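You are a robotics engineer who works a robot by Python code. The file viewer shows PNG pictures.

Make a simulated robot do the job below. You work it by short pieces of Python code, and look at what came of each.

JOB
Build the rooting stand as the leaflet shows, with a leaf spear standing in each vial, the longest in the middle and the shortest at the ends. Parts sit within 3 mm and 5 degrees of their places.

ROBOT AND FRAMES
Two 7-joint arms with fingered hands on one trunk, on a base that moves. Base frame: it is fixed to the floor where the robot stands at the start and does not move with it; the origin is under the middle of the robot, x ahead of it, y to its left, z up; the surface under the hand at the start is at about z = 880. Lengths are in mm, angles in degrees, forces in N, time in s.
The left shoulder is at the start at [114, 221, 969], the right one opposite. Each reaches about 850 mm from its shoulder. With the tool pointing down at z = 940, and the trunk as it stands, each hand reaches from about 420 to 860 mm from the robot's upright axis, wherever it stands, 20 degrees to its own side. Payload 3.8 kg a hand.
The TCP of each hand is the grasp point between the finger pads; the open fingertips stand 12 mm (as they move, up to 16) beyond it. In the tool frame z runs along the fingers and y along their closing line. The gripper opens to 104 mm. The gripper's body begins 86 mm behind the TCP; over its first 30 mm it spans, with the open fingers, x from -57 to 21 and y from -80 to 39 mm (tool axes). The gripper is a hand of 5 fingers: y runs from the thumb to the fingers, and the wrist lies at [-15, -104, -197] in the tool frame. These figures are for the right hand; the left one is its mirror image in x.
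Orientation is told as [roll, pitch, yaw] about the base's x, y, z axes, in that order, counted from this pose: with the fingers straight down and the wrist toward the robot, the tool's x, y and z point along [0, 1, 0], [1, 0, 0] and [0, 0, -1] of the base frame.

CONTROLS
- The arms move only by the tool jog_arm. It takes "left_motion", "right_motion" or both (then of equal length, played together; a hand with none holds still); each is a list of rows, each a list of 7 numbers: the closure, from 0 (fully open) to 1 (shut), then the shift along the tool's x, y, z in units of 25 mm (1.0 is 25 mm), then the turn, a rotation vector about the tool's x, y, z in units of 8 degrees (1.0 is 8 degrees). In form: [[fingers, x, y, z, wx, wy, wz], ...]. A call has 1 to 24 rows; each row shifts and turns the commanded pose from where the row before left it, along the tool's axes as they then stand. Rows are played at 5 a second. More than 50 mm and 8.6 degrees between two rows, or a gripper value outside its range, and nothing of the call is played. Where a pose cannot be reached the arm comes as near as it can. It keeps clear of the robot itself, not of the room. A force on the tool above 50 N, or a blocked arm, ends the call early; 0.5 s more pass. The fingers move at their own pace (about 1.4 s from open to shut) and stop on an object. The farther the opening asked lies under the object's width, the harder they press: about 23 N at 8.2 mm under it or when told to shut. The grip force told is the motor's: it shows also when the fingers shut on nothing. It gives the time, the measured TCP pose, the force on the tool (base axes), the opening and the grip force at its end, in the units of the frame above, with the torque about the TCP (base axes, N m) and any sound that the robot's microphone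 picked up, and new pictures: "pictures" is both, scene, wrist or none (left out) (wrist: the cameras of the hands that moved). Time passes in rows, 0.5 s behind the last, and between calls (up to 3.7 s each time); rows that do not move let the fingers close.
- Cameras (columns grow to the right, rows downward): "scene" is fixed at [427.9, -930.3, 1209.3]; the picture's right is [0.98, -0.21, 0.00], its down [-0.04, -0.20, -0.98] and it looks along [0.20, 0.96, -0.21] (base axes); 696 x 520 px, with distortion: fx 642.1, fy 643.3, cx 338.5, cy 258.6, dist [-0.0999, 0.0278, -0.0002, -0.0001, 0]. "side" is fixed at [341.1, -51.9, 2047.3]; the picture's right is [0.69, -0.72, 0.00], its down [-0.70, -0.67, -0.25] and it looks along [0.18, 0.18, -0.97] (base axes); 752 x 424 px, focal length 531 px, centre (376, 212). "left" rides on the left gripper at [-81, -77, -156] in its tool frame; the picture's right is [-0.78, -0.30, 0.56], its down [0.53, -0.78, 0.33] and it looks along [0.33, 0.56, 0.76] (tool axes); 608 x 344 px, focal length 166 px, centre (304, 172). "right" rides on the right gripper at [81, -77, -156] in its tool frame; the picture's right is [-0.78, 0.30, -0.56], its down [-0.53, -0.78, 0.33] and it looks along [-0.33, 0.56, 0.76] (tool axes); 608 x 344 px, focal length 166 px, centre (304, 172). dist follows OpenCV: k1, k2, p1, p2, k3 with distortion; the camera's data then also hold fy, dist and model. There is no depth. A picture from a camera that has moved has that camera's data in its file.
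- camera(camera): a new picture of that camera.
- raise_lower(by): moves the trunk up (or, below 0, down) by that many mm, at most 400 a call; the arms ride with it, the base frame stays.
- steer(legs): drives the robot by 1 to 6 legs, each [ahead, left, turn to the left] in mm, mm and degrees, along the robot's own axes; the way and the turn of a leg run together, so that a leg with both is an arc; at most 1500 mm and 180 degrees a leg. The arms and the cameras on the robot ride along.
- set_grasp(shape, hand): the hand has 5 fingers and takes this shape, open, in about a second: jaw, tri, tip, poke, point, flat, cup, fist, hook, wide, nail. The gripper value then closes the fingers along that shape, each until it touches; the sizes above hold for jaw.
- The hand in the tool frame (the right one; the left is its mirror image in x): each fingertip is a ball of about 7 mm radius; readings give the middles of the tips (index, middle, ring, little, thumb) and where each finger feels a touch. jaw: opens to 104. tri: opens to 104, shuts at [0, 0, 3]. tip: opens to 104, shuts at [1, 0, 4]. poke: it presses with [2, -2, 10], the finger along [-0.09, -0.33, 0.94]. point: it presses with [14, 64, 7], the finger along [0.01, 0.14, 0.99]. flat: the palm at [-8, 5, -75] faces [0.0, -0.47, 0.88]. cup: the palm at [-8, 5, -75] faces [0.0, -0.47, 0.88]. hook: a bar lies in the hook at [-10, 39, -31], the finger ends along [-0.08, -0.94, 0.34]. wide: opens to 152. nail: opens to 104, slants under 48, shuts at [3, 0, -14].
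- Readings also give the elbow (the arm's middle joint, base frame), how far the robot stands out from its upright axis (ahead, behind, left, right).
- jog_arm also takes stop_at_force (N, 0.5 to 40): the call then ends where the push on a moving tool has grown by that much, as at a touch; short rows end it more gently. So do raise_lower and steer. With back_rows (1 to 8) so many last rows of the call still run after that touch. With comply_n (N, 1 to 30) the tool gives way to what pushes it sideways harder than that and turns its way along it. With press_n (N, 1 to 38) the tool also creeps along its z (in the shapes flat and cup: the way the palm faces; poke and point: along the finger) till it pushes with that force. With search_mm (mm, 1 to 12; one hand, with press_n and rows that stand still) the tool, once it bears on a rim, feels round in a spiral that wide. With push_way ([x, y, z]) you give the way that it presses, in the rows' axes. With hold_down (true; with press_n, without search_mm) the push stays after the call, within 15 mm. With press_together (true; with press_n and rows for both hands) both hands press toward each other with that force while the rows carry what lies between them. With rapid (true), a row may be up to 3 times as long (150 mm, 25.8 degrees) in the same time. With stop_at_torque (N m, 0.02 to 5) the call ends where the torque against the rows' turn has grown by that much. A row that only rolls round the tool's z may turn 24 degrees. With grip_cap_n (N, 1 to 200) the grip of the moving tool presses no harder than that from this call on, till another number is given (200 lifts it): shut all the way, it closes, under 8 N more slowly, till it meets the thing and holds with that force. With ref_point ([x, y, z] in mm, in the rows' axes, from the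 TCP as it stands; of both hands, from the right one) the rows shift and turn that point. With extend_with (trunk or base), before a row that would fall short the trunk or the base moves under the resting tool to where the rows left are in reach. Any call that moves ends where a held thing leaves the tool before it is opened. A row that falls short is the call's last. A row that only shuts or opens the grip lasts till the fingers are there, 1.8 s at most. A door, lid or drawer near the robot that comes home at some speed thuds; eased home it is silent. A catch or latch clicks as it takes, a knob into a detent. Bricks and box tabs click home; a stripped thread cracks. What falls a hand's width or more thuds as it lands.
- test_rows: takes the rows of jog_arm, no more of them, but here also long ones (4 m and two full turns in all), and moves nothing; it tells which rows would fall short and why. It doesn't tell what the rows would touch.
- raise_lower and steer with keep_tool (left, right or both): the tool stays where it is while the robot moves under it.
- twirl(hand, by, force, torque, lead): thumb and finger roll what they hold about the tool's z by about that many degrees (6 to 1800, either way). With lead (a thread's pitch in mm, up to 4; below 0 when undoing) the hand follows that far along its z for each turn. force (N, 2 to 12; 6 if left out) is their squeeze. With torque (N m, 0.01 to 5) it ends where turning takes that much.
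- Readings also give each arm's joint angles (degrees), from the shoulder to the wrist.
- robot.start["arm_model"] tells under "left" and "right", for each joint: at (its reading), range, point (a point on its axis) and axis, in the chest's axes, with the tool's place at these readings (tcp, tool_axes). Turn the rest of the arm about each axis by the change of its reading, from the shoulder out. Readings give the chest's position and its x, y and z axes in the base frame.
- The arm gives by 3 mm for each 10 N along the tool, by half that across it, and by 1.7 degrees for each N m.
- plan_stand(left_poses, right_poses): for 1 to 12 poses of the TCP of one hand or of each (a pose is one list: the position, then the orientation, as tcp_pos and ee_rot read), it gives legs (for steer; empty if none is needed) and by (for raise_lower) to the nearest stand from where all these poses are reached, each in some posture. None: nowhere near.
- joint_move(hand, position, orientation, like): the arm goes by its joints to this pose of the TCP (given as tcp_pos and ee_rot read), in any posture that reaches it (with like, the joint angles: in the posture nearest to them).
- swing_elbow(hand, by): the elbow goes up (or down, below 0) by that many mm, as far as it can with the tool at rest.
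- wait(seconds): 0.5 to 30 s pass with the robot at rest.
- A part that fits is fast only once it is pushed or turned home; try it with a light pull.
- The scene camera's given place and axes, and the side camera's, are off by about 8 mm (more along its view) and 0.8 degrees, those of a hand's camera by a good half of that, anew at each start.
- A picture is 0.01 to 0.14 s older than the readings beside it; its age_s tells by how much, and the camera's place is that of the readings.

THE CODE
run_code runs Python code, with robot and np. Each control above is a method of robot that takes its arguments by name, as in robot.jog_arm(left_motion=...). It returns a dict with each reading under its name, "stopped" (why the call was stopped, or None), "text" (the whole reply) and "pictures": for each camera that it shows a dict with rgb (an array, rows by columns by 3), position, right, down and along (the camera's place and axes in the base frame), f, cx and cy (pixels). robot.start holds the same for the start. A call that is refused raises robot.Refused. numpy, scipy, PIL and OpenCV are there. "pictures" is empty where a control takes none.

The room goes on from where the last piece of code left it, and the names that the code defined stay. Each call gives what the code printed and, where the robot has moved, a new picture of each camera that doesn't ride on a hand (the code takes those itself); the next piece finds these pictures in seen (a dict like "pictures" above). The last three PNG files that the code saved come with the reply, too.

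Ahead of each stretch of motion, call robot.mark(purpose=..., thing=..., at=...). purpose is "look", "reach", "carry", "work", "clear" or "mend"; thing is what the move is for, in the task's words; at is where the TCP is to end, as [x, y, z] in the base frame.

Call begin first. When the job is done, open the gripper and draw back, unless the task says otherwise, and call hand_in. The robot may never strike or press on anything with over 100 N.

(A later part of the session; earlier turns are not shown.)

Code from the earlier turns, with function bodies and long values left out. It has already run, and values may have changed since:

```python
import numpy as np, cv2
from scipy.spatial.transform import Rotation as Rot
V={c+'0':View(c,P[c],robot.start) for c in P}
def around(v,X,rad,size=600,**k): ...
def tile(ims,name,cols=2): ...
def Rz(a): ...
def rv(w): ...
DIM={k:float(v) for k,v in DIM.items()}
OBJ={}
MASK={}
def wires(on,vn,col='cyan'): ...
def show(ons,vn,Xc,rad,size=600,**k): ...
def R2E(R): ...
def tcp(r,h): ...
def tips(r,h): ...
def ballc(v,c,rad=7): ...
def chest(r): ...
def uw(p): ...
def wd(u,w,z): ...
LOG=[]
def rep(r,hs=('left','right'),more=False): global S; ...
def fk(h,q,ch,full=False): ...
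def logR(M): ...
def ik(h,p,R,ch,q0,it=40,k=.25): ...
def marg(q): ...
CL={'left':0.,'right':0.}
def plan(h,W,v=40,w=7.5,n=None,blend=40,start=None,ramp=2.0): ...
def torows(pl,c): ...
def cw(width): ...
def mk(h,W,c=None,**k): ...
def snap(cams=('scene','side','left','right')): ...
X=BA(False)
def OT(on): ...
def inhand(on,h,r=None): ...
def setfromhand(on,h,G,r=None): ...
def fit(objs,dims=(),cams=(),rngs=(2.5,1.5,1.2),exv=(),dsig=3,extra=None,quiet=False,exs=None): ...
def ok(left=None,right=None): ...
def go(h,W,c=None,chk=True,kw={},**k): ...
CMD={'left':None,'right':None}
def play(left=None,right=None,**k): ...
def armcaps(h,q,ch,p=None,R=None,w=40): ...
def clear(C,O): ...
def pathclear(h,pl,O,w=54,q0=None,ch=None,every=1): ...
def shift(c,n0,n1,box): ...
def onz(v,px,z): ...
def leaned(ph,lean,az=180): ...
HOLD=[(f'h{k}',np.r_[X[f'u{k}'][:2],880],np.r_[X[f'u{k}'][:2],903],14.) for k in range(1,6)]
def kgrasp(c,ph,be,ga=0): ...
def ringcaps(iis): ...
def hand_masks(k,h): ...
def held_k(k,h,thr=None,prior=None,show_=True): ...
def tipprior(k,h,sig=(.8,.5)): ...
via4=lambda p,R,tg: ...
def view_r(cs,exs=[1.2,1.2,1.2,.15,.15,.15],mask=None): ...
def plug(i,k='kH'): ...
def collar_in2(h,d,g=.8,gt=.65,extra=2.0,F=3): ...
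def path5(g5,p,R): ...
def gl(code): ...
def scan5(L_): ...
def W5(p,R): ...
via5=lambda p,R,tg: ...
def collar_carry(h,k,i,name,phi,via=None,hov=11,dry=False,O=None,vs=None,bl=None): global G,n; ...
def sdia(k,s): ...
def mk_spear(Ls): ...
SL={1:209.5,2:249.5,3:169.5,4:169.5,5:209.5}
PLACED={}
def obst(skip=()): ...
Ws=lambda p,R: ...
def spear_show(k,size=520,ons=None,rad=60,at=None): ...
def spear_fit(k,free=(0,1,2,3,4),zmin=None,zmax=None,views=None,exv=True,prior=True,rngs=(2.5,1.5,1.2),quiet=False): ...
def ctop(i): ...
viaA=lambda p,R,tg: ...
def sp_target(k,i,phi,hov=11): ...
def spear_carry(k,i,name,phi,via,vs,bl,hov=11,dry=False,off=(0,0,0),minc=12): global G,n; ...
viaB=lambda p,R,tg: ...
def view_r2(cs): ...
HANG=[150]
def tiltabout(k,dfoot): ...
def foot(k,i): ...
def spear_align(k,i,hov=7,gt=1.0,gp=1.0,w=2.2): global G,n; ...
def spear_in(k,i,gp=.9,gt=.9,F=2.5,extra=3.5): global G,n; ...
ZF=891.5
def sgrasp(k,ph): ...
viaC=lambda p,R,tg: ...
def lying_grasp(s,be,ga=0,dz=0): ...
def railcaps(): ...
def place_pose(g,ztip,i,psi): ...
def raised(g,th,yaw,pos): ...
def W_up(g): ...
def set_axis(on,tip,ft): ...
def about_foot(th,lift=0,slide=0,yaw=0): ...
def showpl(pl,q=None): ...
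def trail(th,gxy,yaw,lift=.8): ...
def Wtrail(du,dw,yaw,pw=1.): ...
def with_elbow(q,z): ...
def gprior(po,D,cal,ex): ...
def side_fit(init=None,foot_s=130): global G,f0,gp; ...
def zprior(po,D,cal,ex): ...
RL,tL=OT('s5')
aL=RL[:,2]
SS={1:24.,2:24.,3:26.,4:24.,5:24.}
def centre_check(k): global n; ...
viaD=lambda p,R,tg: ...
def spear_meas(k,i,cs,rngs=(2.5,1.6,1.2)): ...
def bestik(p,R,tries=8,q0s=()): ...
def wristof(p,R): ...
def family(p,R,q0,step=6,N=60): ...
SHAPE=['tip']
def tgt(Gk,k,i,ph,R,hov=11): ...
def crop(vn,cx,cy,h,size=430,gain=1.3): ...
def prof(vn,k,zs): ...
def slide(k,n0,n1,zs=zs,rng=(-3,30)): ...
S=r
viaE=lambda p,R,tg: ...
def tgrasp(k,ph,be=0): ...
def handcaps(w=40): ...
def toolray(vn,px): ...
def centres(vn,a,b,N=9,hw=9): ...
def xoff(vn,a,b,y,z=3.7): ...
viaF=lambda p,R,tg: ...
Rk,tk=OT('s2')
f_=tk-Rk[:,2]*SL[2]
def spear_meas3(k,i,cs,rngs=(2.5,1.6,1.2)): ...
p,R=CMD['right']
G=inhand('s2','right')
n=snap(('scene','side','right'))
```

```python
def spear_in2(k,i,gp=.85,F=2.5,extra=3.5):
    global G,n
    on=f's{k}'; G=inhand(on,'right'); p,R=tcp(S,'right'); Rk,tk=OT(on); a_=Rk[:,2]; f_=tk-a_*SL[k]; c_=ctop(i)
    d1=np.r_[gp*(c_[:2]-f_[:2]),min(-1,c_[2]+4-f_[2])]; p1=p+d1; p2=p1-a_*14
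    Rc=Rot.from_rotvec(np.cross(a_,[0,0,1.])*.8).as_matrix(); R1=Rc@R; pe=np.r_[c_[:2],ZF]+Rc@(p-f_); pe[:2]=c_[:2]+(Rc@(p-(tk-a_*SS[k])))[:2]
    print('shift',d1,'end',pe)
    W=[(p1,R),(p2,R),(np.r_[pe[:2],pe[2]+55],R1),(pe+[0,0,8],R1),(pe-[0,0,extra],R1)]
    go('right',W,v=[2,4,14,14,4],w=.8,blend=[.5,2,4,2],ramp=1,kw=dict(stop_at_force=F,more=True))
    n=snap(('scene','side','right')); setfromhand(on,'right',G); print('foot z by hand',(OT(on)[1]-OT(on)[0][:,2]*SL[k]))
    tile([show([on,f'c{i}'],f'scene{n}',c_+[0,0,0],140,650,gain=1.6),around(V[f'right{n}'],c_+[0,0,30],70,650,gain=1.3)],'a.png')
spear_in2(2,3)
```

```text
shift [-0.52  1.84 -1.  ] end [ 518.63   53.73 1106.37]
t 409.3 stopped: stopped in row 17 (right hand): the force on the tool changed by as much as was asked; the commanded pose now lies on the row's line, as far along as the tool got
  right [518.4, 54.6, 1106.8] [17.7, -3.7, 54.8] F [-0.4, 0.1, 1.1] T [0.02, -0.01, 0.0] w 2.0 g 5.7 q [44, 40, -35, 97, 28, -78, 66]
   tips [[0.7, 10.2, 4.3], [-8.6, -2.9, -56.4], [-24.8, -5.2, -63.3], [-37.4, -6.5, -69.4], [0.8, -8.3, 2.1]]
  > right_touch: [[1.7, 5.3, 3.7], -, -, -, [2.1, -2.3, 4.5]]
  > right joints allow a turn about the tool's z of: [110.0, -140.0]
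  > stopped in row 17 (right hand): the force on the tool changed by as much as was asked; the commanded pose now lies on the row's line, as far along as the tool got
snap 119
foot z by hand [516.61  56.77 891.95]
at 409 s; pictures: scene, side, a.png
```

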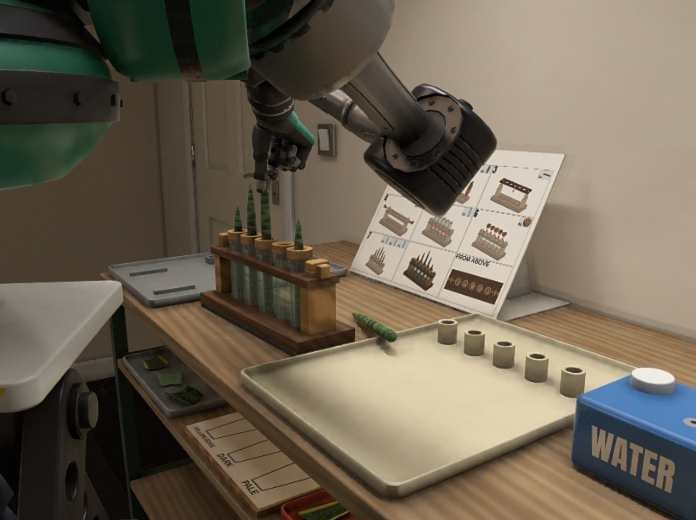

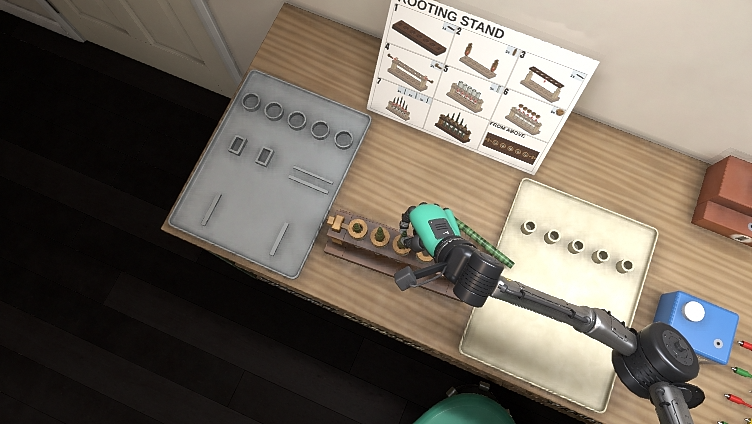

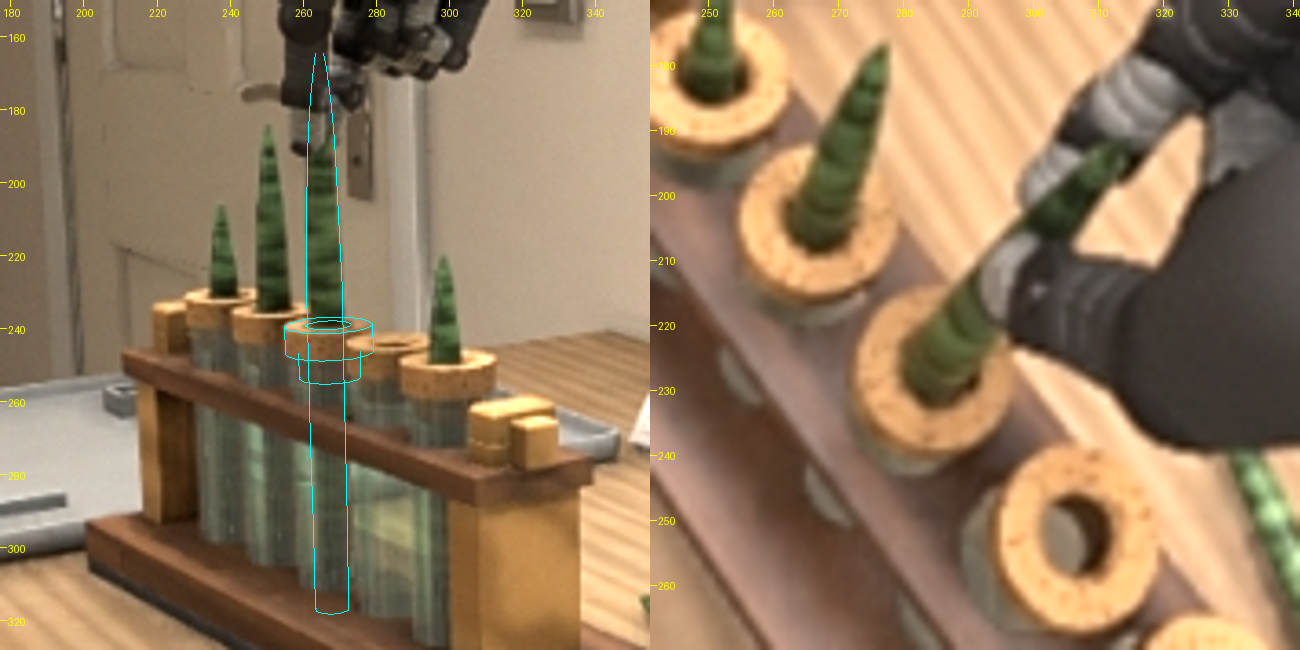

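```python
PLACED[3]=2; ch=chest(S); qn=np.array(S['right_joint angles']); p,R=tcp(S,'right'); OS=obst()+railcaps()+HOLD
g5=lying_grasp(108,11,15,-1); G5=(g5[1].T@RL,g5[1].T@(tL-g5[0]))
xh=R[:,0]*[1,1,0]; xh/=np.linalg.norm(xh)
wp=(wd(632,-268,1045),g5[1])
WA=[(p-xh*34+[0,0,8],R),(wd(590,-225,1095),Rot.from_rotvec(logR(g5[1]@R.T)*.6).as_matrix()@R),wp]; kA=dict(v=[20,35,35],blend=[14,35],ramp=1.5)
plA=plan('right',WA,**kA); SHAPE[0]='tip'; print(len(plA[0])); q=pathclear('right',plA,OS,w=24)
SHAPE[0]='tri'; print('open tri at waypoint',clear(armcaps('right',q,ch,*wp,w=104),OS))
pre=(g5[0]+wd(7,0,30),g5[1]); plB=plan('right',[pre,g5],start=wp,v=[30,8],blend=4); q=pathclear('right',plB,OS,w=30,q0=q); print(np.round(q))
def hold_pose(g,j,psi,zf):
    pt=g[1].T@(tL-g[0]); c=np.cross(aL,[0,0,1.]); R1=Rot.from_rotvec(c/np.linalg.norm(c)*np.arccos(aL[2])).as_matrix()@g[1]
    R1=Rz(21+psi-np.degrees(np.arctan2(R1[1,2],R1[0,2])))@R1
    return (np.r_[X[f'u{j}'][:2],zf+209.5]-R1@pt,R1)
def seen_by(cam,P,C):
    t=V[f'{cam}{n}'].pose()[1]; return clear([('ray',t,P+(t-P)/np.linalg.norm(t-P)*12,0)],[(c[0],c[1],c[2],c[3]) for c in C])[::2]
qg=q
for j in (1,2,3):
  for psi in (15,30,45):
    hp=hold_pose(g5,j,psi,923); W=[(g5[0]+[0,0,35],g5[1]),hp]; pl=plan('right',W,start=g5); q=qg; mm=99
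    for p_,R_ in zip(pl[0],pl[1]): q,e=ik('right',p_,R_,ch,q,it=14,k=.05); mm=min(mm,marg(q))
    C=armcaps('right',q,ch,*hp,w=15); ft=np.r_[X[f'u{j}'][:2],918]
    print(j,psi,np.round(q),round(e,1),round(mm),np.round(uw(fk('right',q,ch,True)[2][3])),clear(C,OS),'scene',seen_by('scene',ft,C),'side',seen_by('side',ft,C))
```

```text
13
([518, 55, 1107], np.float64(0.0), 37, 3.1, 'tip', 'p3')
([523, 51, 1108], np.float64(0.0), 37, 1.5, 'tip', 'p3')
([538, 41, 1112], np.float64(0.0), 38, 7.8, 'tip', 'p3')
([553, 33, 1113], np.float64(0.0), 36, 21.9, 'tip', 'p3')
([568, 27, 1110], np.float64(0.0), 31, 37.9, 'tip', 'p3')
([584, 20, 1106], np.float64(0.0), 25, 45.0, 'tip', 'p5')
([601, 14, 1102], np.float64(0.0), 21, 44.3, 'tip', 'p5')
([616, 7, 1097], np.float64(0.0), 16, 47.0, 'tip', 'p5')
([631, 1, 1091], np.float64(0.0), 13, 51.9, 'tip', 'p5')
([649, -7, 1079], np.float64(0.0), 10, 61.2, 'tip', 'p5')
([665, -14, 1064], np.float64(0.0), 9, 72.4, 'thumb', 'p5')
([681, -21, 1050], np.float64(0.0), 7, 82.6, 'tip', 'c5')
([686, -24, 1045], np.float64(0.0), 7, 85.0, 'tip', 'ten-1')
open tri at waypoint (np.float64(52.6), 'thumb', 'p5')
([686, -24, 1045], np.float64(0.0), 7, 83.1, 'tip', 'ten-1')
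([685, -24, 1038], np.float64(0.0), 8, 78.8, 'tip', 'ten-1')
([682, -26, 1016], np.float64(0.0), 10, 64.6, 'tip', 'rail')
([679, -27, 987], np.float64(0.0), 14, 51.7, 'tip', 'rail')
([675, -29, 958], np.float64(0.0), 17, 44.6, 'thumb', 'rail')
([672, -31, 932], np.float64(0.0), 20, 37.4, 'tip', 'base')
([670, -31, 924], np.float64(0.0), 21, 31.2, 'tip', 'base')
([669, -32, 917], np.float64(0.0), 22, 25.4, 'tip', 'base')
([667, -33, 909], np.float64(0.0), 23, 20.3, 'tip', 'base')
([666, -33, 904], np.float64(0.0), 23, 17.2, 'tip', 'base')
([665, -33, 902], np.float64(0.0), 24, 16.3, 'tip', 'base')
[ 51.  33. -48.  51.  32. -91.  86.]
1 15 [ 10.  -1.  10.  81. -90. -75. 172.] 10.3 0 [ 256. -584. 1045.] (np.float64(12.9), 'j6', 'rail') scene (np.float64(39.3), 'curl') side (np.float64(-5.4), 'thumb')
1 30 [  1.  -2.  15.  93. -89. -55. 172.] 2.0 0 [ 228. -624. 1036.] (np.float64(63.2), 'j6', 'rail') scene (np.float64(33.1), 'palm') side (np.float64(1.4), 'thumb')
1 45 [ -8.   3.  17.  99. -80. -38. 171.] 0.0 1 [ 231. -674. 1036.] (np.float64(61.7), 'curl', 'h2') scene (np.float64(30.5), 'palm') side (np.float64(7.4), 'thumb')
2 15 [  2.  -2.  16.  91. -90. -69. 172.] 5.0 0 [ 232. -618. 1037.] (np.float64(57.8), 'j6', 'rail') scene (np.float64(36.9), 'curl') side (np.float64(-1.1), 'thumb')
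2 30 [ -7.  -2.  19. 100. -86. -50. 172.] 0.3 0 [ 210. -660. 1035.] (np.float64(64.8), 'curl', 'h3') scene (np.float64(32.5), 'palm') side (np.float64(6.0), 'thumb')
2 45 [-14.  -1.  25. 105. -79. -31. 171.] 0.0 1 [ 202. -696. 1039.] (np.float64(61.5), 'curl', 'h3') scene (np.float64(31.7), 'palm') side (np.float64(12.1), 'thumb')
3 15 [ -5.  -5.  22.  99. -89. -63. 172.] 2.9 0 [ 206. -647. 1035.] (np.float64(69.9), 'curl', 'h4') scene (np.float64(34.9), 'curl') side (np.float64(3.6), 'thumb')
3 30 [-13.  -7.  27. 107. -86. -42. 172.] 0.3 0 [ 179. -677. 1039.] (np.float64(65.0), 'curl', 'h4') scene (np.float64(32.4), 'palm') side (np.float64(10.7), 'thumb')
3 45 [-18.  -7.  34. 110. -79. -21. 170.] 0.0 2 [ 171. -703. 1043.] (np.float64(61.6), 'curl', 'h4') scene (np.float64(26.3), 'palm') side (np.float64(16.9), 'thumb')
at 409 s; pictures: none, as the robot has not moved
```

```python
for L in LOG[-40:-22]: print(L['clock'],np.round(uw(np.array(L['right_tcp_pos']))),L['right_ee_rot'],np.round(L['right_joint angles']),L['right_width'],L['right_finger_force'],L.get('right_touch'))
for j in (1,2):
  for psi in (20,35,50,65):
    hp=hold_pose(g5,j,psi,923); he=hold_pose(g5,j,psi,886)
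    W=WA+[g5,(g5[0]+[0,0,35],g5[1]),hp,he]; pl=plan('right',W,n=24,blend=3)
    print(j,psi,robot.test_rows(right_motion=torows(pl,.8))['text'].split('\n')[0][:200])
```

```text
304.2 [ 473.  -59. 1044.] [-2.8, -10.0, 56.4] [ 55.  18. -49.  71.   6. -81.  62.] 0.0 7.4 None
309.6 [ 673. -591. 1041.] [0.0, -1.2, 49.0] [ 39. 124. -78. 117.  55. -21.  66.] 33.0 0.1 None
311.0 [ 672. -591. 1041.] [0.0, -1.2, 49.0] [ 39. 124. -78. 117.  55. -21.  66.] 7.4 5.5 [[3.2, 4.6, 2.4], [-4.3, 5.8, 3.4], None, None, [-0.1, -1.2, 1.6]]
313.4 [ 601. -479. 1098.] [0.0, -1.2, 49.0] [ 37. 119. -56. 130.  56. -46.  77.] 7.1 0.1 None
316.4 [ 604. -343.  925.] [-13.4, 8.1, 20.4] [ 40.  53. -52.  84.  33. -92.  82.] 27.8 0.0 None
317.9 [ 608. -343.  905.] [-12.9, 7.9, 20.5] [ 39.  52. -52.  81.  32. -89.  83.] 27.8 0.1 None
319.7 [ 608. -343.  905.] [-12.9, 7.9, 20.3] [ 39.  52. -52.  82.  32. -89.  83.] 2.9 12.1 [[9.1, 0.7, 5.1], [-8.9, 0.0, 5.2], None, None, [0.1, -6.1, 4.3]]
321.7 [ 607. -354.  963.] [7.6, 6.2, 23.0] [ 26.  72. -43. 104.  38. -73.  98.] 2.1 12.5 [[8.7, 2.4, 4.4], [-8.8, 0.9, 6.1], None, None, [-0.1, -6.5, 4.0]]
323.1 [ 607. -354.  964.] [7.4, 6.0, 23.1] [  9.  59. -17. 104.  29. -80.  86.] 1.6 12.2 [[8.9, 2.3, 4.5], [-8.7, -0.2, 5.1], None, None, [-0.1, -6.2, 4.3]]
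326.6 [ 589. -353. 1056.] [74.5, -5.1, -11.5] [-22.  31.  -2. 121. -49. -62. 156.] 0.8 11.9 [[9.5, 0.5, 4.4], [-9.9, -1.2, 5.2], None, None, [-0.6, -6.1, 4.3]]
328.8 [ 569. -380. 1057.] [74.5, -5.0, -11.5] [-29.  30.   0. 127. -52. -62. 158.] 0.3 11.8 [[9.1, 1.0, 4.5], [-8.7, -0.8, 4.8], None, None, [0.3, -5.5, 6.2]]
331.5 [ 570. -382. 1057.] [74.4, -5.1, -11.5] [-30.  27.   2. 127. -52. -60. 156.] 40.0 0.1 None
335.3 [ 673. -533. 1084.] [-0.2, -0.8, 51.1] [-46.  53.  57. 117.  52. -71.  28.] 58.5 0.0 None
336.2 [ 672. -533. 1084.] [-0.2, -0.8, 51.1] [-46.  53.  57. 117.  52. -71.  28.] 96.6 0.2 None
338.4 [ 677. -535. 1036.] [0.1, -0.9, 55.1] [-47.  51.  52. 113.  52. -62.  23.] 24.1 1.0 None
339.4 [ 675. -534. 1036.] [0.1, -1.0, 55.1] [-47.  51.  52. 114.  52. -62.  23.] 17.4 0.2 None
340.6 [ 676. -534. 1036.] [0.1, -1.0, 55.1] [-47.  51.  52. 114.  52. -62.  23.] 6.0 3.3 [[1.6, 3.5, 4.0], None, None, None, [2.0, -5.1, 3.4]]
341.9 [ 676. -536. 1048.] [0.1, -1.0, 55.3] [-47.  52.  53. 114.  53. -64.  23.] 6.6 3.6 [[2.6, 4.7, 3.2], None, None, None, [2.6, -4.2, 3.2]]
1 20 right hand would fall short: row 23, 24 (row 23: joint 7 at its end (1 is at the shoulder); short by 16.0 mm and 2.0 degrees; another posture of the arm reaches the last pose; with extend_with the rob
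1 35 right hand would fall short: row 23, 24 (row 23: joint 7 at its end (1 is at the shoulder); short by 9.0 mm and 2.0 degrees; another posture of the arm reaches the last pose; with extend_with the robo
1 50 right hand would fall short: row 23, 24 (row 23: joint 7 at its end (1 is at the shoulder); short by 5.0 mm and 1.0 degrees; another posture of the arm reaches the last pose; with extend_with the robo
1 65 every row is in reach
2 20 right hand would fall short: row 23, 24 (row 23: joint 7 at its end (1 is at the shoulder); short by 14.0 mm and 2.0 degrees; another posture of the arm reaches the last pose; with extend_with the rob
2 35 right hand would fall short: row 23, 24 (row 23: joint 7 at its end (1 is at the shoulder); short by 9.0 mm and 1.0 degrees; another posture of the arm reaches the last pose; with extend_with the robo
2 50 right hand would fall short: row 23, 24 (row 23: joint 7 at its end (1 is at the shoulder); short by 7.0 mm and 1.0 degrees; another posture of the arm reaches the last pose; with extend_with the robo
2 65 every row is in reach
at 409 s; pictures: scene, side
```

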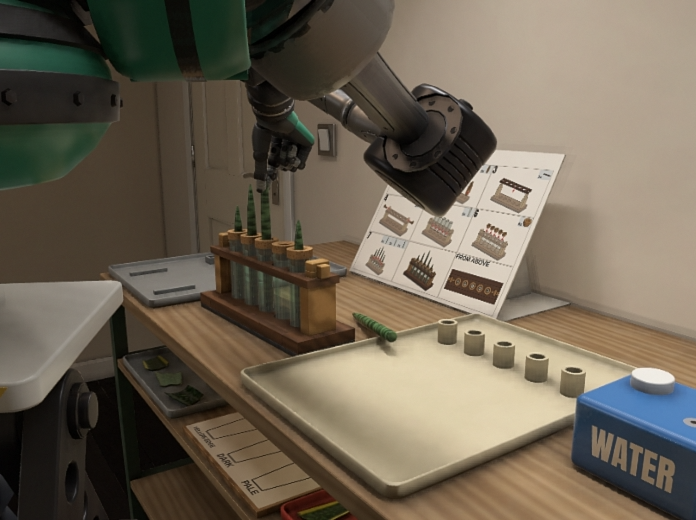

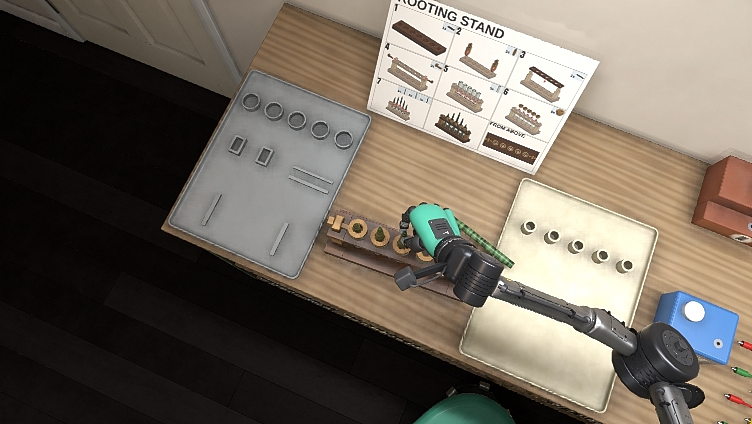

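```python
def holdq(hp,q0=[-8,3,17,99,-70,-38,160]):
    q,e=ik('right',*hp,ch,q0,it=80,k=.5); return q,e
for s,be in ((108,11),(108,16),(108,20),(108,24),(100,20)):
    g=lying_grasp(s,be,14,-1); q,e=ik('right',*g,ch,[51,33,-48,51,32,-91,86],it=60)
    T=np.array([[8.7,19,4],[-8.7,19,4],[0,-19,3]])@g[1].T+g[0]; C=armcaps('right',q,ch,*g,w=24)
    print(s,be,np.round(q),round(e,1),clear([c for c in C if c[0] not in('tip','fing','thumb')],OS),'tips',np.round(T[:,2]-7,1))
    for j,psi in ((1,45),(1,60),(1,72),(2,45),(2,60),(2,72)):
        he=hold_pose(g,j,psi,886); hp=hold_pose(g,j,psi,923); q,e=holdq(he); C=armcaps('right',q,ch,*hp,w=15); ft=np.r_[X[f'u{j}'][:2],918]
        W=WA+[g,(g[0]+[0,0,35],g[1]),hp,he]; pl=plan('right',W,n=24,blend=3)
        print('    ',j,psi,np.round(q),round(e,1),round(marg(q)),clear(armcaps('right',q,ch,*he,w=15),OS),'scene',seen_by('scene',ft,C),'side',seen_by('side',ft,C)[0],robot.test_rows(right_motion=torows(pl,.8))['text'].split('\n')[0][:60])
```

```text
108 11 [ 54.  35. -55.  51.  37. -90.  88.] 0.0 (np.float64(15.5), 'j6', 'p5') tips [884.6 887.8 896.4]
     1 45 [ -5.  -4.  23.  94. -90. -32. 172.] 16.7 0 (np.float64(25.8), 'curl', 'h2') scene (np.float64(30.4), 'palm') side 7.4 right hand would fall short: row 23, 24 (row 23: joint 7 at 
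     1 60 [ -1. -12.  40.  94. -13.   3.  92.] 0.0 11 (np.float64(23.3), 'curl', 'h2') scene (np.float64(6.1), 'j6') side 14.1 right hand would fall short: row 24 (row 24: the arm would m
     1 72 [-12.   6.  29.  92.  -1.   4.  99.] 0.0 29 (np.float64(23.7), 'curl', 'h2') scene (np.float64(-9.2), 'j6') side 16.6 every row is in reach
     2 45 [-10.  -8.  31. 100. -90. -23. 172.] 14.8 0 (np.float64(25.5), 'curl', 'h3') scene (np.float64(31.7), 'palm') side 12.1 right hand would fall short: row 23, 24 (row 23: joint 7 at 
     2 60 [-10.  -8.  39.  98.  -8.   3.  95.] 0.0 15 (np.float64(23.3), 'curl', 'h3') scene (np.float64(0.7), 'j6') side 18.5 right hand would fall short: row 23, 24 (row 23: the arm wou
     2 72 [-20.  10.  31.  95.   5.   6. 100.] 0.0 33 (np.float64(24.0), 'curl', 'h3') scene (np.float64(-12.5), 'j6') side 19.7 every row is in reach
108 16 [ 57.  30. -57.  41.  36. -91.  83.] 0.0 (np.float64(19.5), 'j6', 'p5') tips [883.9 888.6 896.4]
     1 45 [ -4.  -7.  25.  96. -85. -30. 166.] 0.0 6 (np.float64(30.2), 'curl', 'h2') scene (np.float64(39.1), 'palm') side 7.7 every row is in reach
     1 60 [ -3. -11.  38.  98. -27.  -4. 104.] 0.0 12 (np.float64(27.3), 'curl', 'h2') scene (np.float64(25.1), 'j6') side 14.3 every row is in reach
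     1 72 [-13.   7.  28.  96.  -1.  -3.  97.] 0.0 30 (np.float64(27.7), 'curl', 'h2') scene (np.float64(7.7), 'j6') side 16.7 every row is in reach
     2 45 [ -8. -12.  34. 102. -84. -20. 163.] 0.0 9 (np.float64(29.8), 'curl', 'h3') scene (np.float64(38.0), 'palm') side 12.3 every row is in reach
     2 60 [-11.  -7.  38. 102. -15.  -4. 100.] 0.0 16 (np.float64(27.2), 'curl', 'h3') scene (np.float64(18.7), 'j6') side 18.6 every row is in reach
     2 72 [-22.  11.  31.  99.   7.  -0.  97.] 0.0 34 (np.float64(27.9), 'curl', 'h3') scene (np.float64(-0.1), 'fore') side 19.7 every row is in reach
108 20 [ 61.  24. -57.  30.  34. -91.  78.] 0.0 (np.float64(25.6), 'j6', 'p5') tips [883.4 889.1 896.3]
     1 45 [ -4.  -7.  25.  98. -75. -31. 154.] 0.0 16 (np.float64(33.9), 'curl', 'h2') scene (np.float64(46.1), 'palm') side 8.0 every row is in reach
     1 60 [ -5.  -8.  34. 100. -31. -11. 109.] 0.0 15 (np.float64(30.8), 'curl', 'h2') scene (np.float64(39.9), 'palm') side 14.5 every row is in reach
     1 72 [-13.   8.  28.  98.  -1.  -9.  96.] 0.0 31 (np.float64(31.0), 'curl', 'h2') scene (np.float64(10.0), 'fore2') side 16.7 every row is in reach
     2 45 [ -8. -11.  33. 104. -70. -23. 148.] 0.0 12 (np.float64(33.4), 'curl', 'h3') scene (np.float64(42.7), 'palm') side 12.6 every row is in reach
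     2 60 [-13.  -5.  36. 104. -17. -10. 103.] 0.0 18 (np.float64(30.7), 'curl', 'h3') scene (np.float64(33.4), 'j6') side 18.6 every row is in reach
     2 72 [-23.  12.  31. 101.   8.  -6.  95.] 0.0 35 (np.float64(31.2), 'curl', 'h3') scene (np.float64(-0.6), 'fore2') side 19.7 every row is in reach
108 24 [ 66.  15. -55.  11.  30. -86.  70.] 2.7 (np.float64(23.8), 'j6', 'p3') tips [882.8 889.7 896.3]
     1 45 [ -4.  -5.  24. 100. -66. -35. 144.] 0.0 18 (np.float64(37.7), 'curl', 'h2') scene (np.float64(52.0), 'curl') side 8.4 every row is in reach
     1 60 [ -7.  -4.  31. 102. -31. -18. 110.] 0.0 19 (np.float64(34.6), 'curl', 'h2') scene (np.float64(47.4), 'palm') side 14.6 every row is in reach
     1 72 [-14.  10.  28. 101.  -1. -14.  95.] 0.0 33 (np.float64(34.6), 'curl', 'h2') scene (np.float64(9.3), 'fore2') side 16.7 every row is in reach
     2 45 [-10.  -8.  30. 106. -59. -29. 138.] 0.0 15 (np.float64(37.2), 'curl', 'h3') scene (np.float64(48.2), 'palm') side 12.8 every row is in reach
     2 60 [-14.  -3.  34. 107. -18. -16. 104.] 0.0 20 (np.float64(34.4), 'curl', 'h3') scene (np.float64(44.0), 'palm') side 18.6 every row is in reach
     2 72 [-23.  13.  31. 104.   8. -11.  93.] 0.0 36 (np.float64(34.7), 'curl', 'h3') scene (np.float64(-3.1), 'fore2') side 19.7 every row is in reach
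100 20 [ 64.  18. -55.  19.  31. -87.  74.] 0.0 (np.float64(27.0), 'j6', 'p3') tips [882.3 888.  895.3]
     1 45 [ -4.  -7.  25.  99. -73. -32. 151.] 0.0 16 (np.float64(41.5), 'curl', 'h2') scene (np.float64(53.9), 'palm') side 11.8 every row is in reach
     1 60 [ -6.  -7.  33. 102. -31. -13. 109.] 0.0 16 (np.float64(38.8), 'curl', 'h2') scene (np.float64(46.9), 'palm') side 17.4 every row is in reach
     1 72 [-14.   9.  28. 100.  -0. -10.  95.] 0.0 32 (np.float64(38.9), 'curl', 'h2') scene (np.float64(10.3), 'fore2') side 18.6 every row is in reach
     2 45 [ -9. -11.  32. 105. -67. -24. 145.] 0.0 12 (np.float64(41.1), 'curl', 'h3') scene (np.float64(48.7), 'palm') side 15.7 every row is in reach
     2 60 [-13.  -4.  36. 106. -17. -12. 103.] 0.0 19 (np.float64(38.7), 'curl', 'h3') scene (np.float64(39.9), 'wrist') side 20.7 every row is in reach
     2 72 [-23.  12.  31. 103.   8.  -7.  94.] 0.0 35 (np.float64(39.1), 'curl', 'h3') scene (np.float64(-1.8), 'fore2') side 21.5 every row is in reach
at 409 s; pictures: scene, side
```

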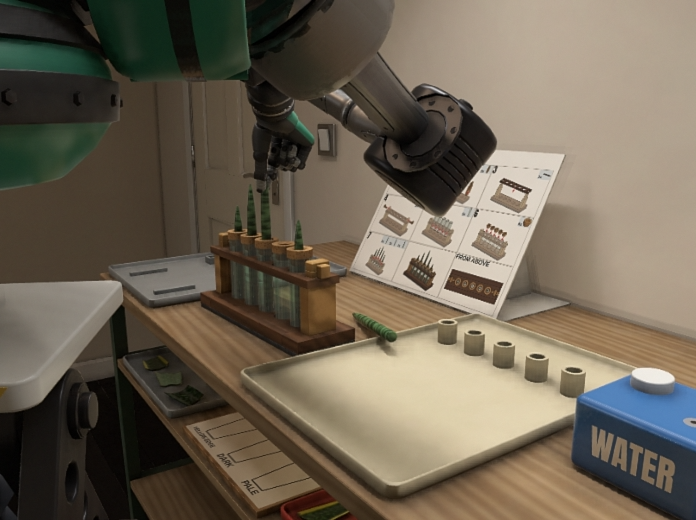

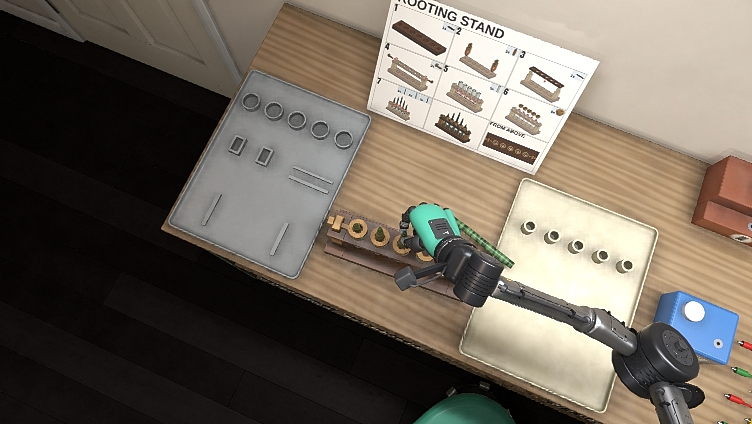

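```python
g5=lying_grasp(111,16,13.5,-1); G5=(g5[1].T@RL,g5[1].T@(tL-g5[0])); print(uw(g5[0]),R2E(g5[1]))
wp=(wd(634,-272,1005),g5[1]); c1_=(p-xh*32+[0,0,6],R)
WA=[(wd(592,-228,1088),Rot.from_rotvec(logR(g5[1]@R.T)*.45).as_matrix()@R),wp]; kA=dict(v=[35,35],blend=[45],ramp=1.5)
plA=plan('right',WA,start=c1_,**kA); SHAPE[0]='tip'; print(len(plA[0])); q=pathclear('right',plA,OS,w=24)
SHAPE[0]='tri'; print('open tri at waypoint',clear(armcaps('right',q,ch,*wp,w=104),OS))
pre=(g5[0]+wd(7,0,28),g5[1]); plB=plan('right',[pre,g5],start=wp,v=[16,8],blend=4); q=pathclear('right',plB,OS,w=30,q0=q); print(np.round(q))
pl=plan('right',[c1_]+WA+[pre,g5],n=20,blend=10); ok(right=torows(pl,.7))
```

```text
[ 608.3  -272.03  901.97] [-16.    13.5    2.33]
11
([545, 37, 1113], np.float64(0.0), 38, 13.6, 'tip', 'p3')
([553, 33, 1111], np.float64(0.0), 36, 21.1, 'tip', 'p3')
([576, 24, 1104], np.float64(0.0), 31, 43.8, 'tip', 'p5')
([598, 14, 1098], np.float64(0.0), 26, 39.7, 'tip', 'p5')
([620, 5, 1089], np.float64(0.0), 22, 43.2, 'tip', 'p5')
([637, -2, 1076], np.float64(0.0), 18, 50.8, 'tip', 'p5')
([651, -8, 1062], np.float64(0.0), 15, 58.3, 'thumb', 'p5')
([662, -14, 1046], np.float64(0.0), 12, 64.9, 'tip', 'c5')
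([674, -19, 1028], np.float64(0.0), 11, 67.5, 'tip', 'rail')
([686, -25, 1011], np.float64(0.0), 10, 66.8, 'tip', 'rail')
([689, -27, 1005], np.float64(0.0), 10, 67.6, 'tip', 'rail')
open tri at waypoint (np.float64(39.8), 'tip', 'rail')
([689, -27, 1005], np.float64(0.0), 10, 65.3, 'tip', 'rail')
([689, -27, 1001], np.float64(0.0), 11, 63.3, 'tip', 'rail')
([686, -28, 990], np.float64(0.0), 12, 58.1, 'tip', 'rail')
([683, -29, 976], np.float64(0.0), 13, 52.9, 'thumb', 'rail')
([679, -31, 961], np.float64(0.0), 15, 47.4, 'thumb', 'rail')
([676, -32, 946], np.float64(0.0), 16, 45.2, 'thumb', 'rail')
([672, -33, 932], np.float64(0.0), 18, 36.1, 'tip', 'base')
([671, -34, 924], np.float64(0.0), 19, 29.8, 'tip', 'base')
([669, -35, 917], np.float64(0.0), 20, 24.1, 'tip', 'base')
([667, -35, 909], np.float64(0.0), 21, 19.1, 'tip', 'base')
([666, -36, 904], np.float64(0.0), 22, 15.9, 'tip', 'base')
([665, -36, 902], np.float64(0.0), 22, 15.0, 'tip', 'base')
[ 54.  29. -48.  44.  28. -93.  82.]
at 409 s; pictures: scene, side
```

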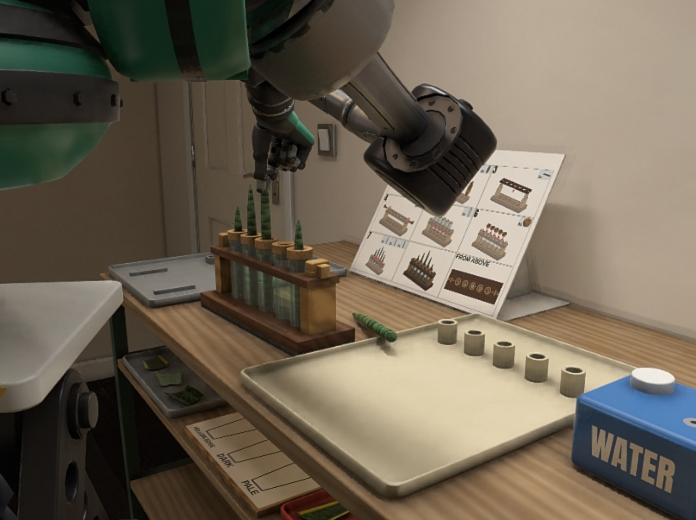

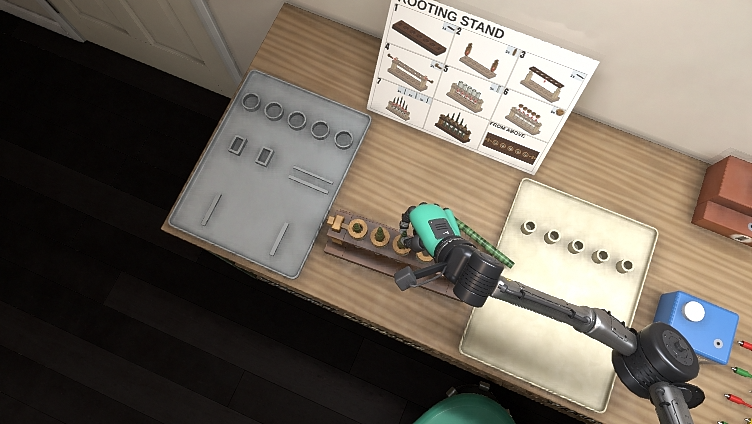

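```python
SHAPE[0]='tip'
robot.mark(purpose='clear',thing='long leaf spear in the middle vial',at=c1_[0].tolist())
r=play(right=[[cw(30),0,0,0,0,0,0]]+mk('right',[c1_],c=cw(30),v=18,ramp=1)); assert not r['stopped']
robot.mark(purpose='mend',thing='fallen medium leaf spear',at=g5[0].tolist())
r=go('right',WA,c=cw(45),start=CMD['right'],**kA); assert not r['stopped']
r=rep(robot.set_grasp(shape='tri',hand='right'),('right',),more=True); SHAPE[0]='tri'; CL['right']=0
n=snap(('scene','side','right'))
c_=tL-aL*105
tile([show(['s5'],f'right{n}',c_,120,600,gain=1.1),show(['s5'],f'scene{n}',c_,70,600,gain=1.3),around(V[f'scene{n}'],ctop(3),150,600,gain=1.5)],'a.png',cols=3)
```

```text
t 411.7 stopped: None
  right [545.6, 36.2, 1110.7] [17.7, -3.7, 54.8] F [-0.3, -0.2, 0.2] T [-0.04, 0.01, -0.03] w 28.7 g 0.0 q [41, 45, -31, 101, 32, -77, 64]
  > right joints allow a turn about the tool's z of: [120.0, -140.0]
t 414.2 stopped: None
  right [689.0, -27.6, 1006.1] [-16.1, 13.2, 2.2] F [0.2, -0.1, -0.2] T [-0.02, 0.01, 0.01] w 41.0 g 0.0 q [58, 32, -38, 52, 22, -106, 75]
  > right joints allow a turn about the tool's z of: [20.0, -120.0]
t 415.1 stopped: None
  right [689.3, -27.4, 1005.8] [-16.1, 13.3, 2.2] F [-0.4, 0.1, 0.2] T [0.01, 0.02, 0.02] w 91.7 g 0.0 q [58, 32, -38, 52, 22, -106, 75]
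   tips [[8.5, 57.5, 2.3], [-8.0, 52.3, 3.9], [-25.5, -7.3, -55.3], [-36.0, -9.3, -62.1], [-0.3, -58.8, 1.0]]
snap 120
at 416 s; pictures: scene, side, a.png
```

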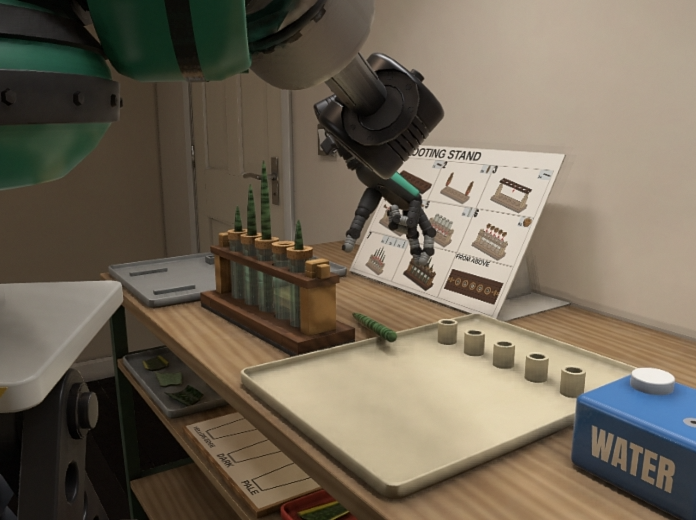

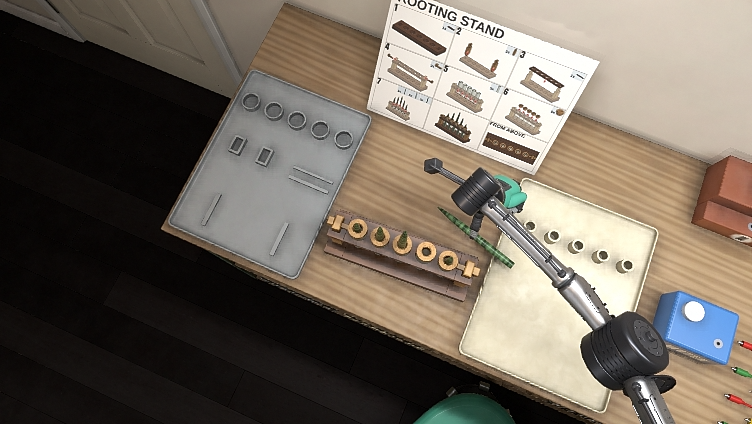

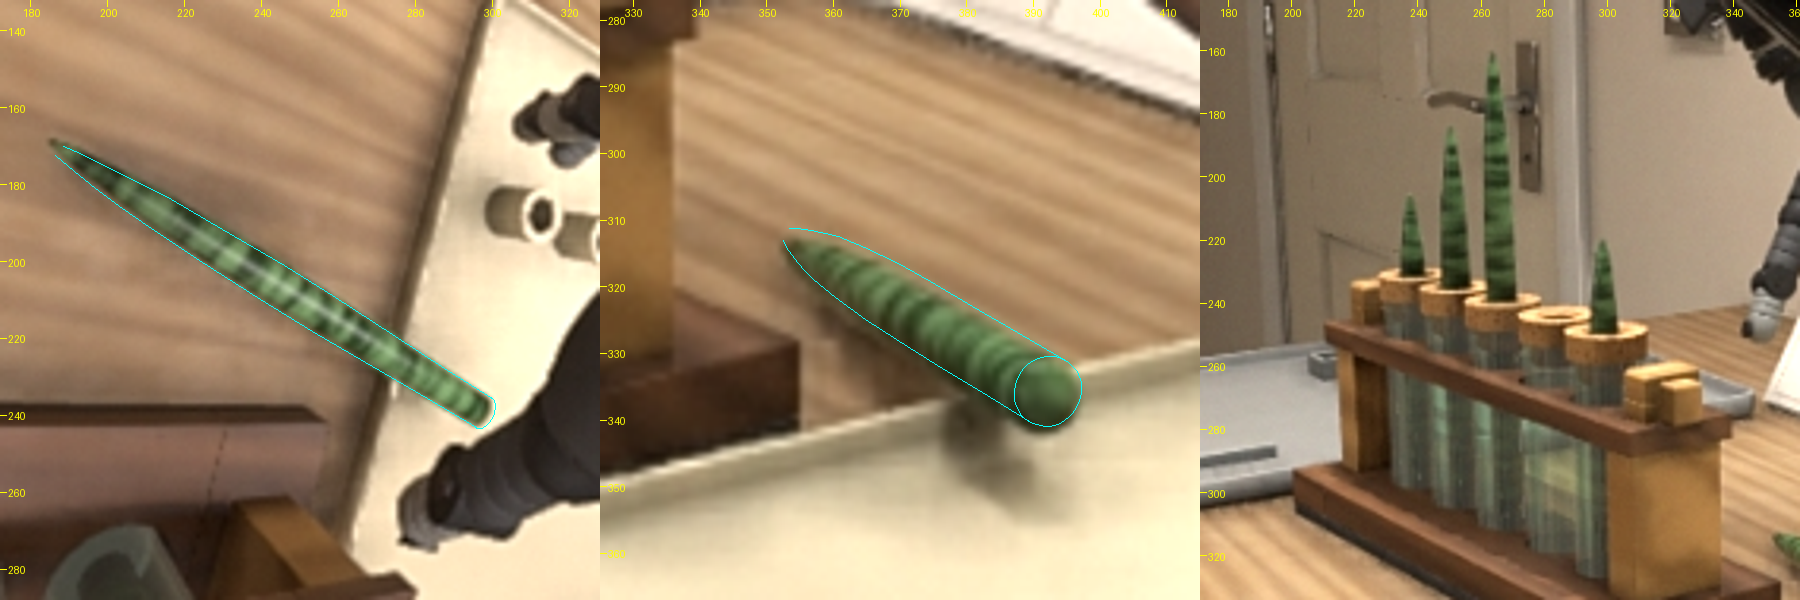

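```python
o=OBJ['s5']; o['views']=[f'scene{n}',f'right{n}','side111']; o['free']=[0,1,2,3,5]; o['keep']=lambda P,vn:(P[:,2]<-12)
for vn in o['views']: MASK[('s5',vn)]=[]
fit(['s5'],rngs=(2,1.4,1.2),exv=[f'right{n}'],exs=[.8,.8,.8,.06,.06,.06])
R5,t5=OT('s5'); print(t5,R5[:,2],'grip point old/new',tL-aL*111,t5-R5[:,2]*111)
```

```text
s5 [660.73  73.21 881.5  -98.23   0.     1.99] sd [0.33 0.39 0.46 0.17 0.11]
right120 [ 0.29  0.38  0.13 -0.01  0.01 -0.01]
s5/scene120:73,0.31 s5/right120:69,0.16 s5/side111:73,0.29
[660.73  73.21 881.5 ] [-0.03  0.99 -0.14] grip point old/new [664.19 -36.92 900.  ] [664.54 -36.58 897.39]
at 416 s; pictures: none, as the robot has not moved
```

```python
print(OBJ['base']['pose'],DIM['bt'])
tO,aO=tL.copy(),aL.copy()
tL=(tO*.4+t5*.6); aL=aO*.4+R5[:,2]*.6; aL/=np.linalg.norm(aL); set_axis('s5',tL,tL-aL*209.5); RL=OT('s5')[0]
g5=lying_grasp(111,16,13.5,-.5); print(g5[0])
pre=(g5[0]+wd(6,0,26),g5[1])
r=go('right',[pre],c=cw(28),v=16,start=tcp(S,'right'),ramp=1.5,kw=dict(more=True)); assert not r['stopped']
n=snap(('scene','side','right'))
def tipshow(size=600):
    p,R=tcp(S,'right'); T=tips(S,'right')[[0,1,4]]
    tile([around(V[f'{c}{n}'],p+R@[0,0,8],rad,size,gain=1.4,gamma=.8,curves=wires('s5',f'{c}{n}')+[(ballc(V[f'{c}{n}'],q),'yellow') for q in T]) for c,rad in (('scene',48),('side',48),('right',48))],'a.png',cols=3)
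    R5,t5=OT('s5'); print('tips rel spear',((T-t5)@R5).round(1).tolist(),'tips z',T[:,2].round(1))
tipshow()
```

```text
[520.24  55.62 905.59   0.     0.    24.38] 16.719246558364226
[665.6  -35.76 900.91]
t 417.6 stopped: None
  right [671.8, -35.6, 926.9] [-16.3, 13.2, 2.2] F [-0.5, 0.6, -0.7] T [0.01, 0.03, 0.01] w 29.6 g 0.1 q [52, 28, -39, 47, 21, -98, 78]
   tips [[8.2, 19.3, 3.8], [-9.1, 21.4, 4.1], [-25.4, -7.5, -54.8], [-36.7, -9.2, -62.4], [-0.5, -21.3, 2.5]]
  > right joints allow a turn about the tool's z of: [10.0, -110.0]
snap 121
tips rel spear [[24.8, -19.2, -106.0], [28.0, -20.8, -123.0], [-13.8, -30.8, -115.7]] tips z [916.7 920.7 929.6]
at 418 s; pictures: scene, side, a.png
```

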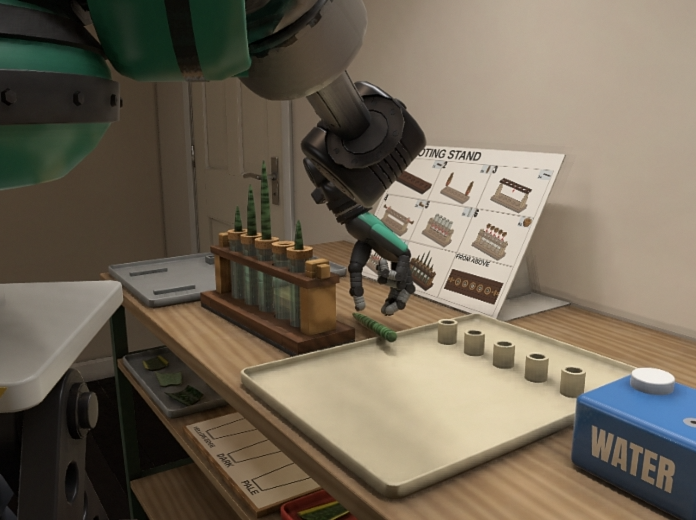

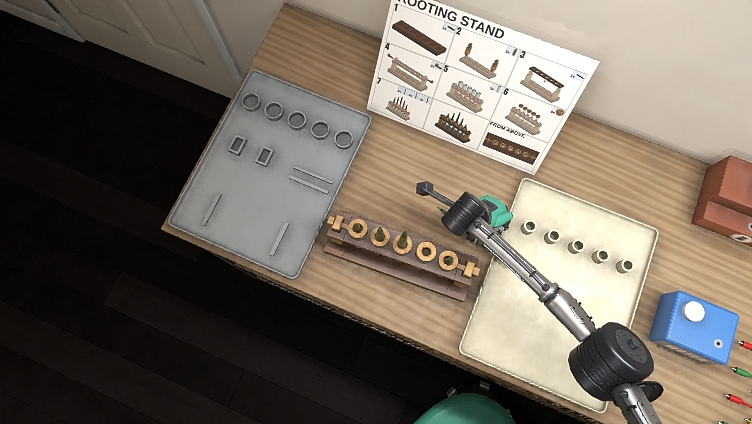

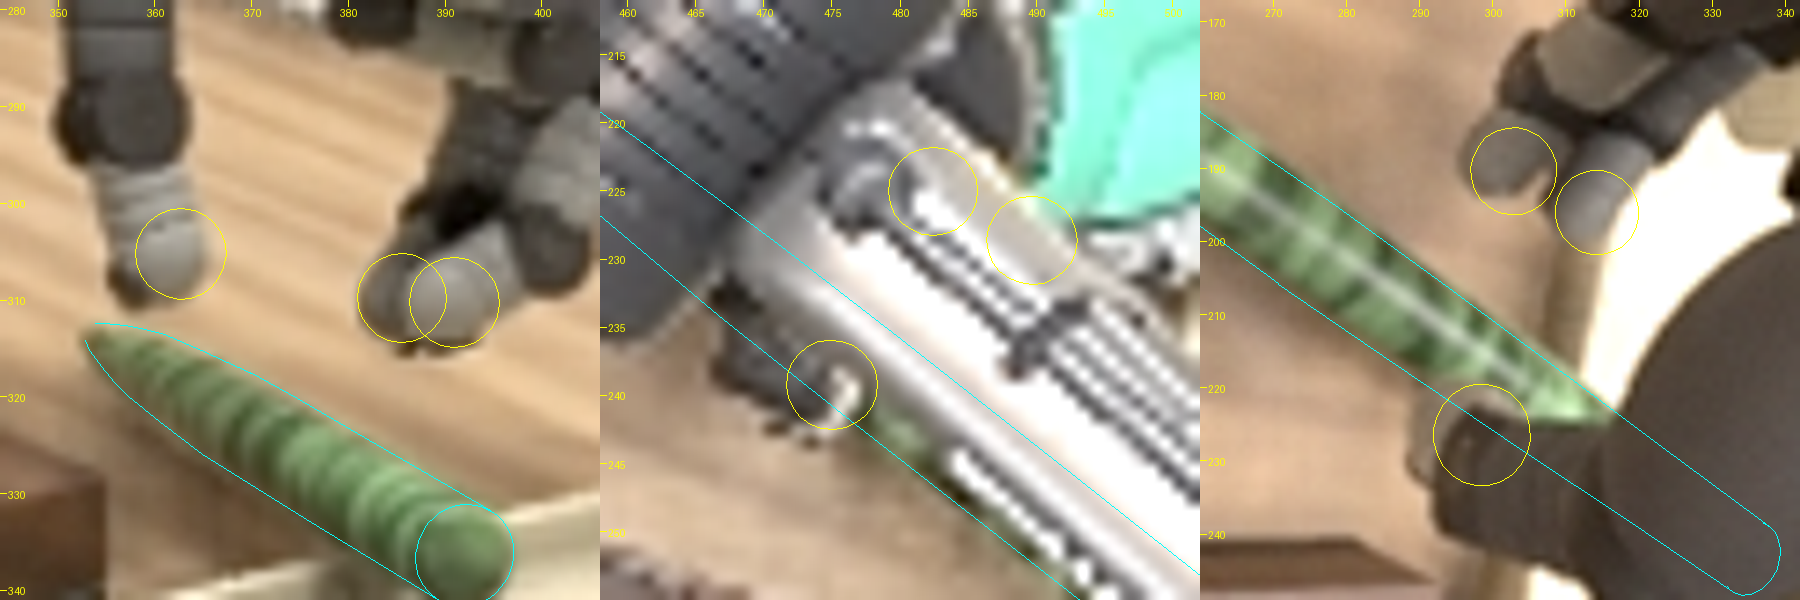

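```python
r=go('right',[g5],v=7,start=CMD['right'],ramp=1.5,kw=dict(stop_at_force=2.5,more=True))
n=snap(('scene','side','right')); tipshow(); print(shift('scene',121,n,(383,327,400,343)))
```

```text
t 419.2 stopped: None
  right [666.4, -37.6, 901.3] [-16.2, 13.2, 2.2] F [0.0, -1.2, -0.7] T [0.0, 0.02, -0.03] w 28.4 g 0.0 q [51, 26, -39, 44, 20, -95, 79]
   tips [[7.5, 20.9, 4.1], [-8.8, 21.0, 4.0], [-25.4, -7.5, -54.8], [-37.3, -8.5, -62.3], [-0.5, -21.3, 2.5]]
  > right joints allow a turn about the tool's z of: [10.0, -110.0]
snap 122
tips rel spear [[20.9, 7.0, -104.8], [22.1, 4.7, -120.9], [-19.3, -5.2, -113.9]] tips z [890.7 895.2 904. ]
(array([-0.03,  0.17], dtype=float32), 0.98)
at 419 s; pictures: scene, side, a.png
```

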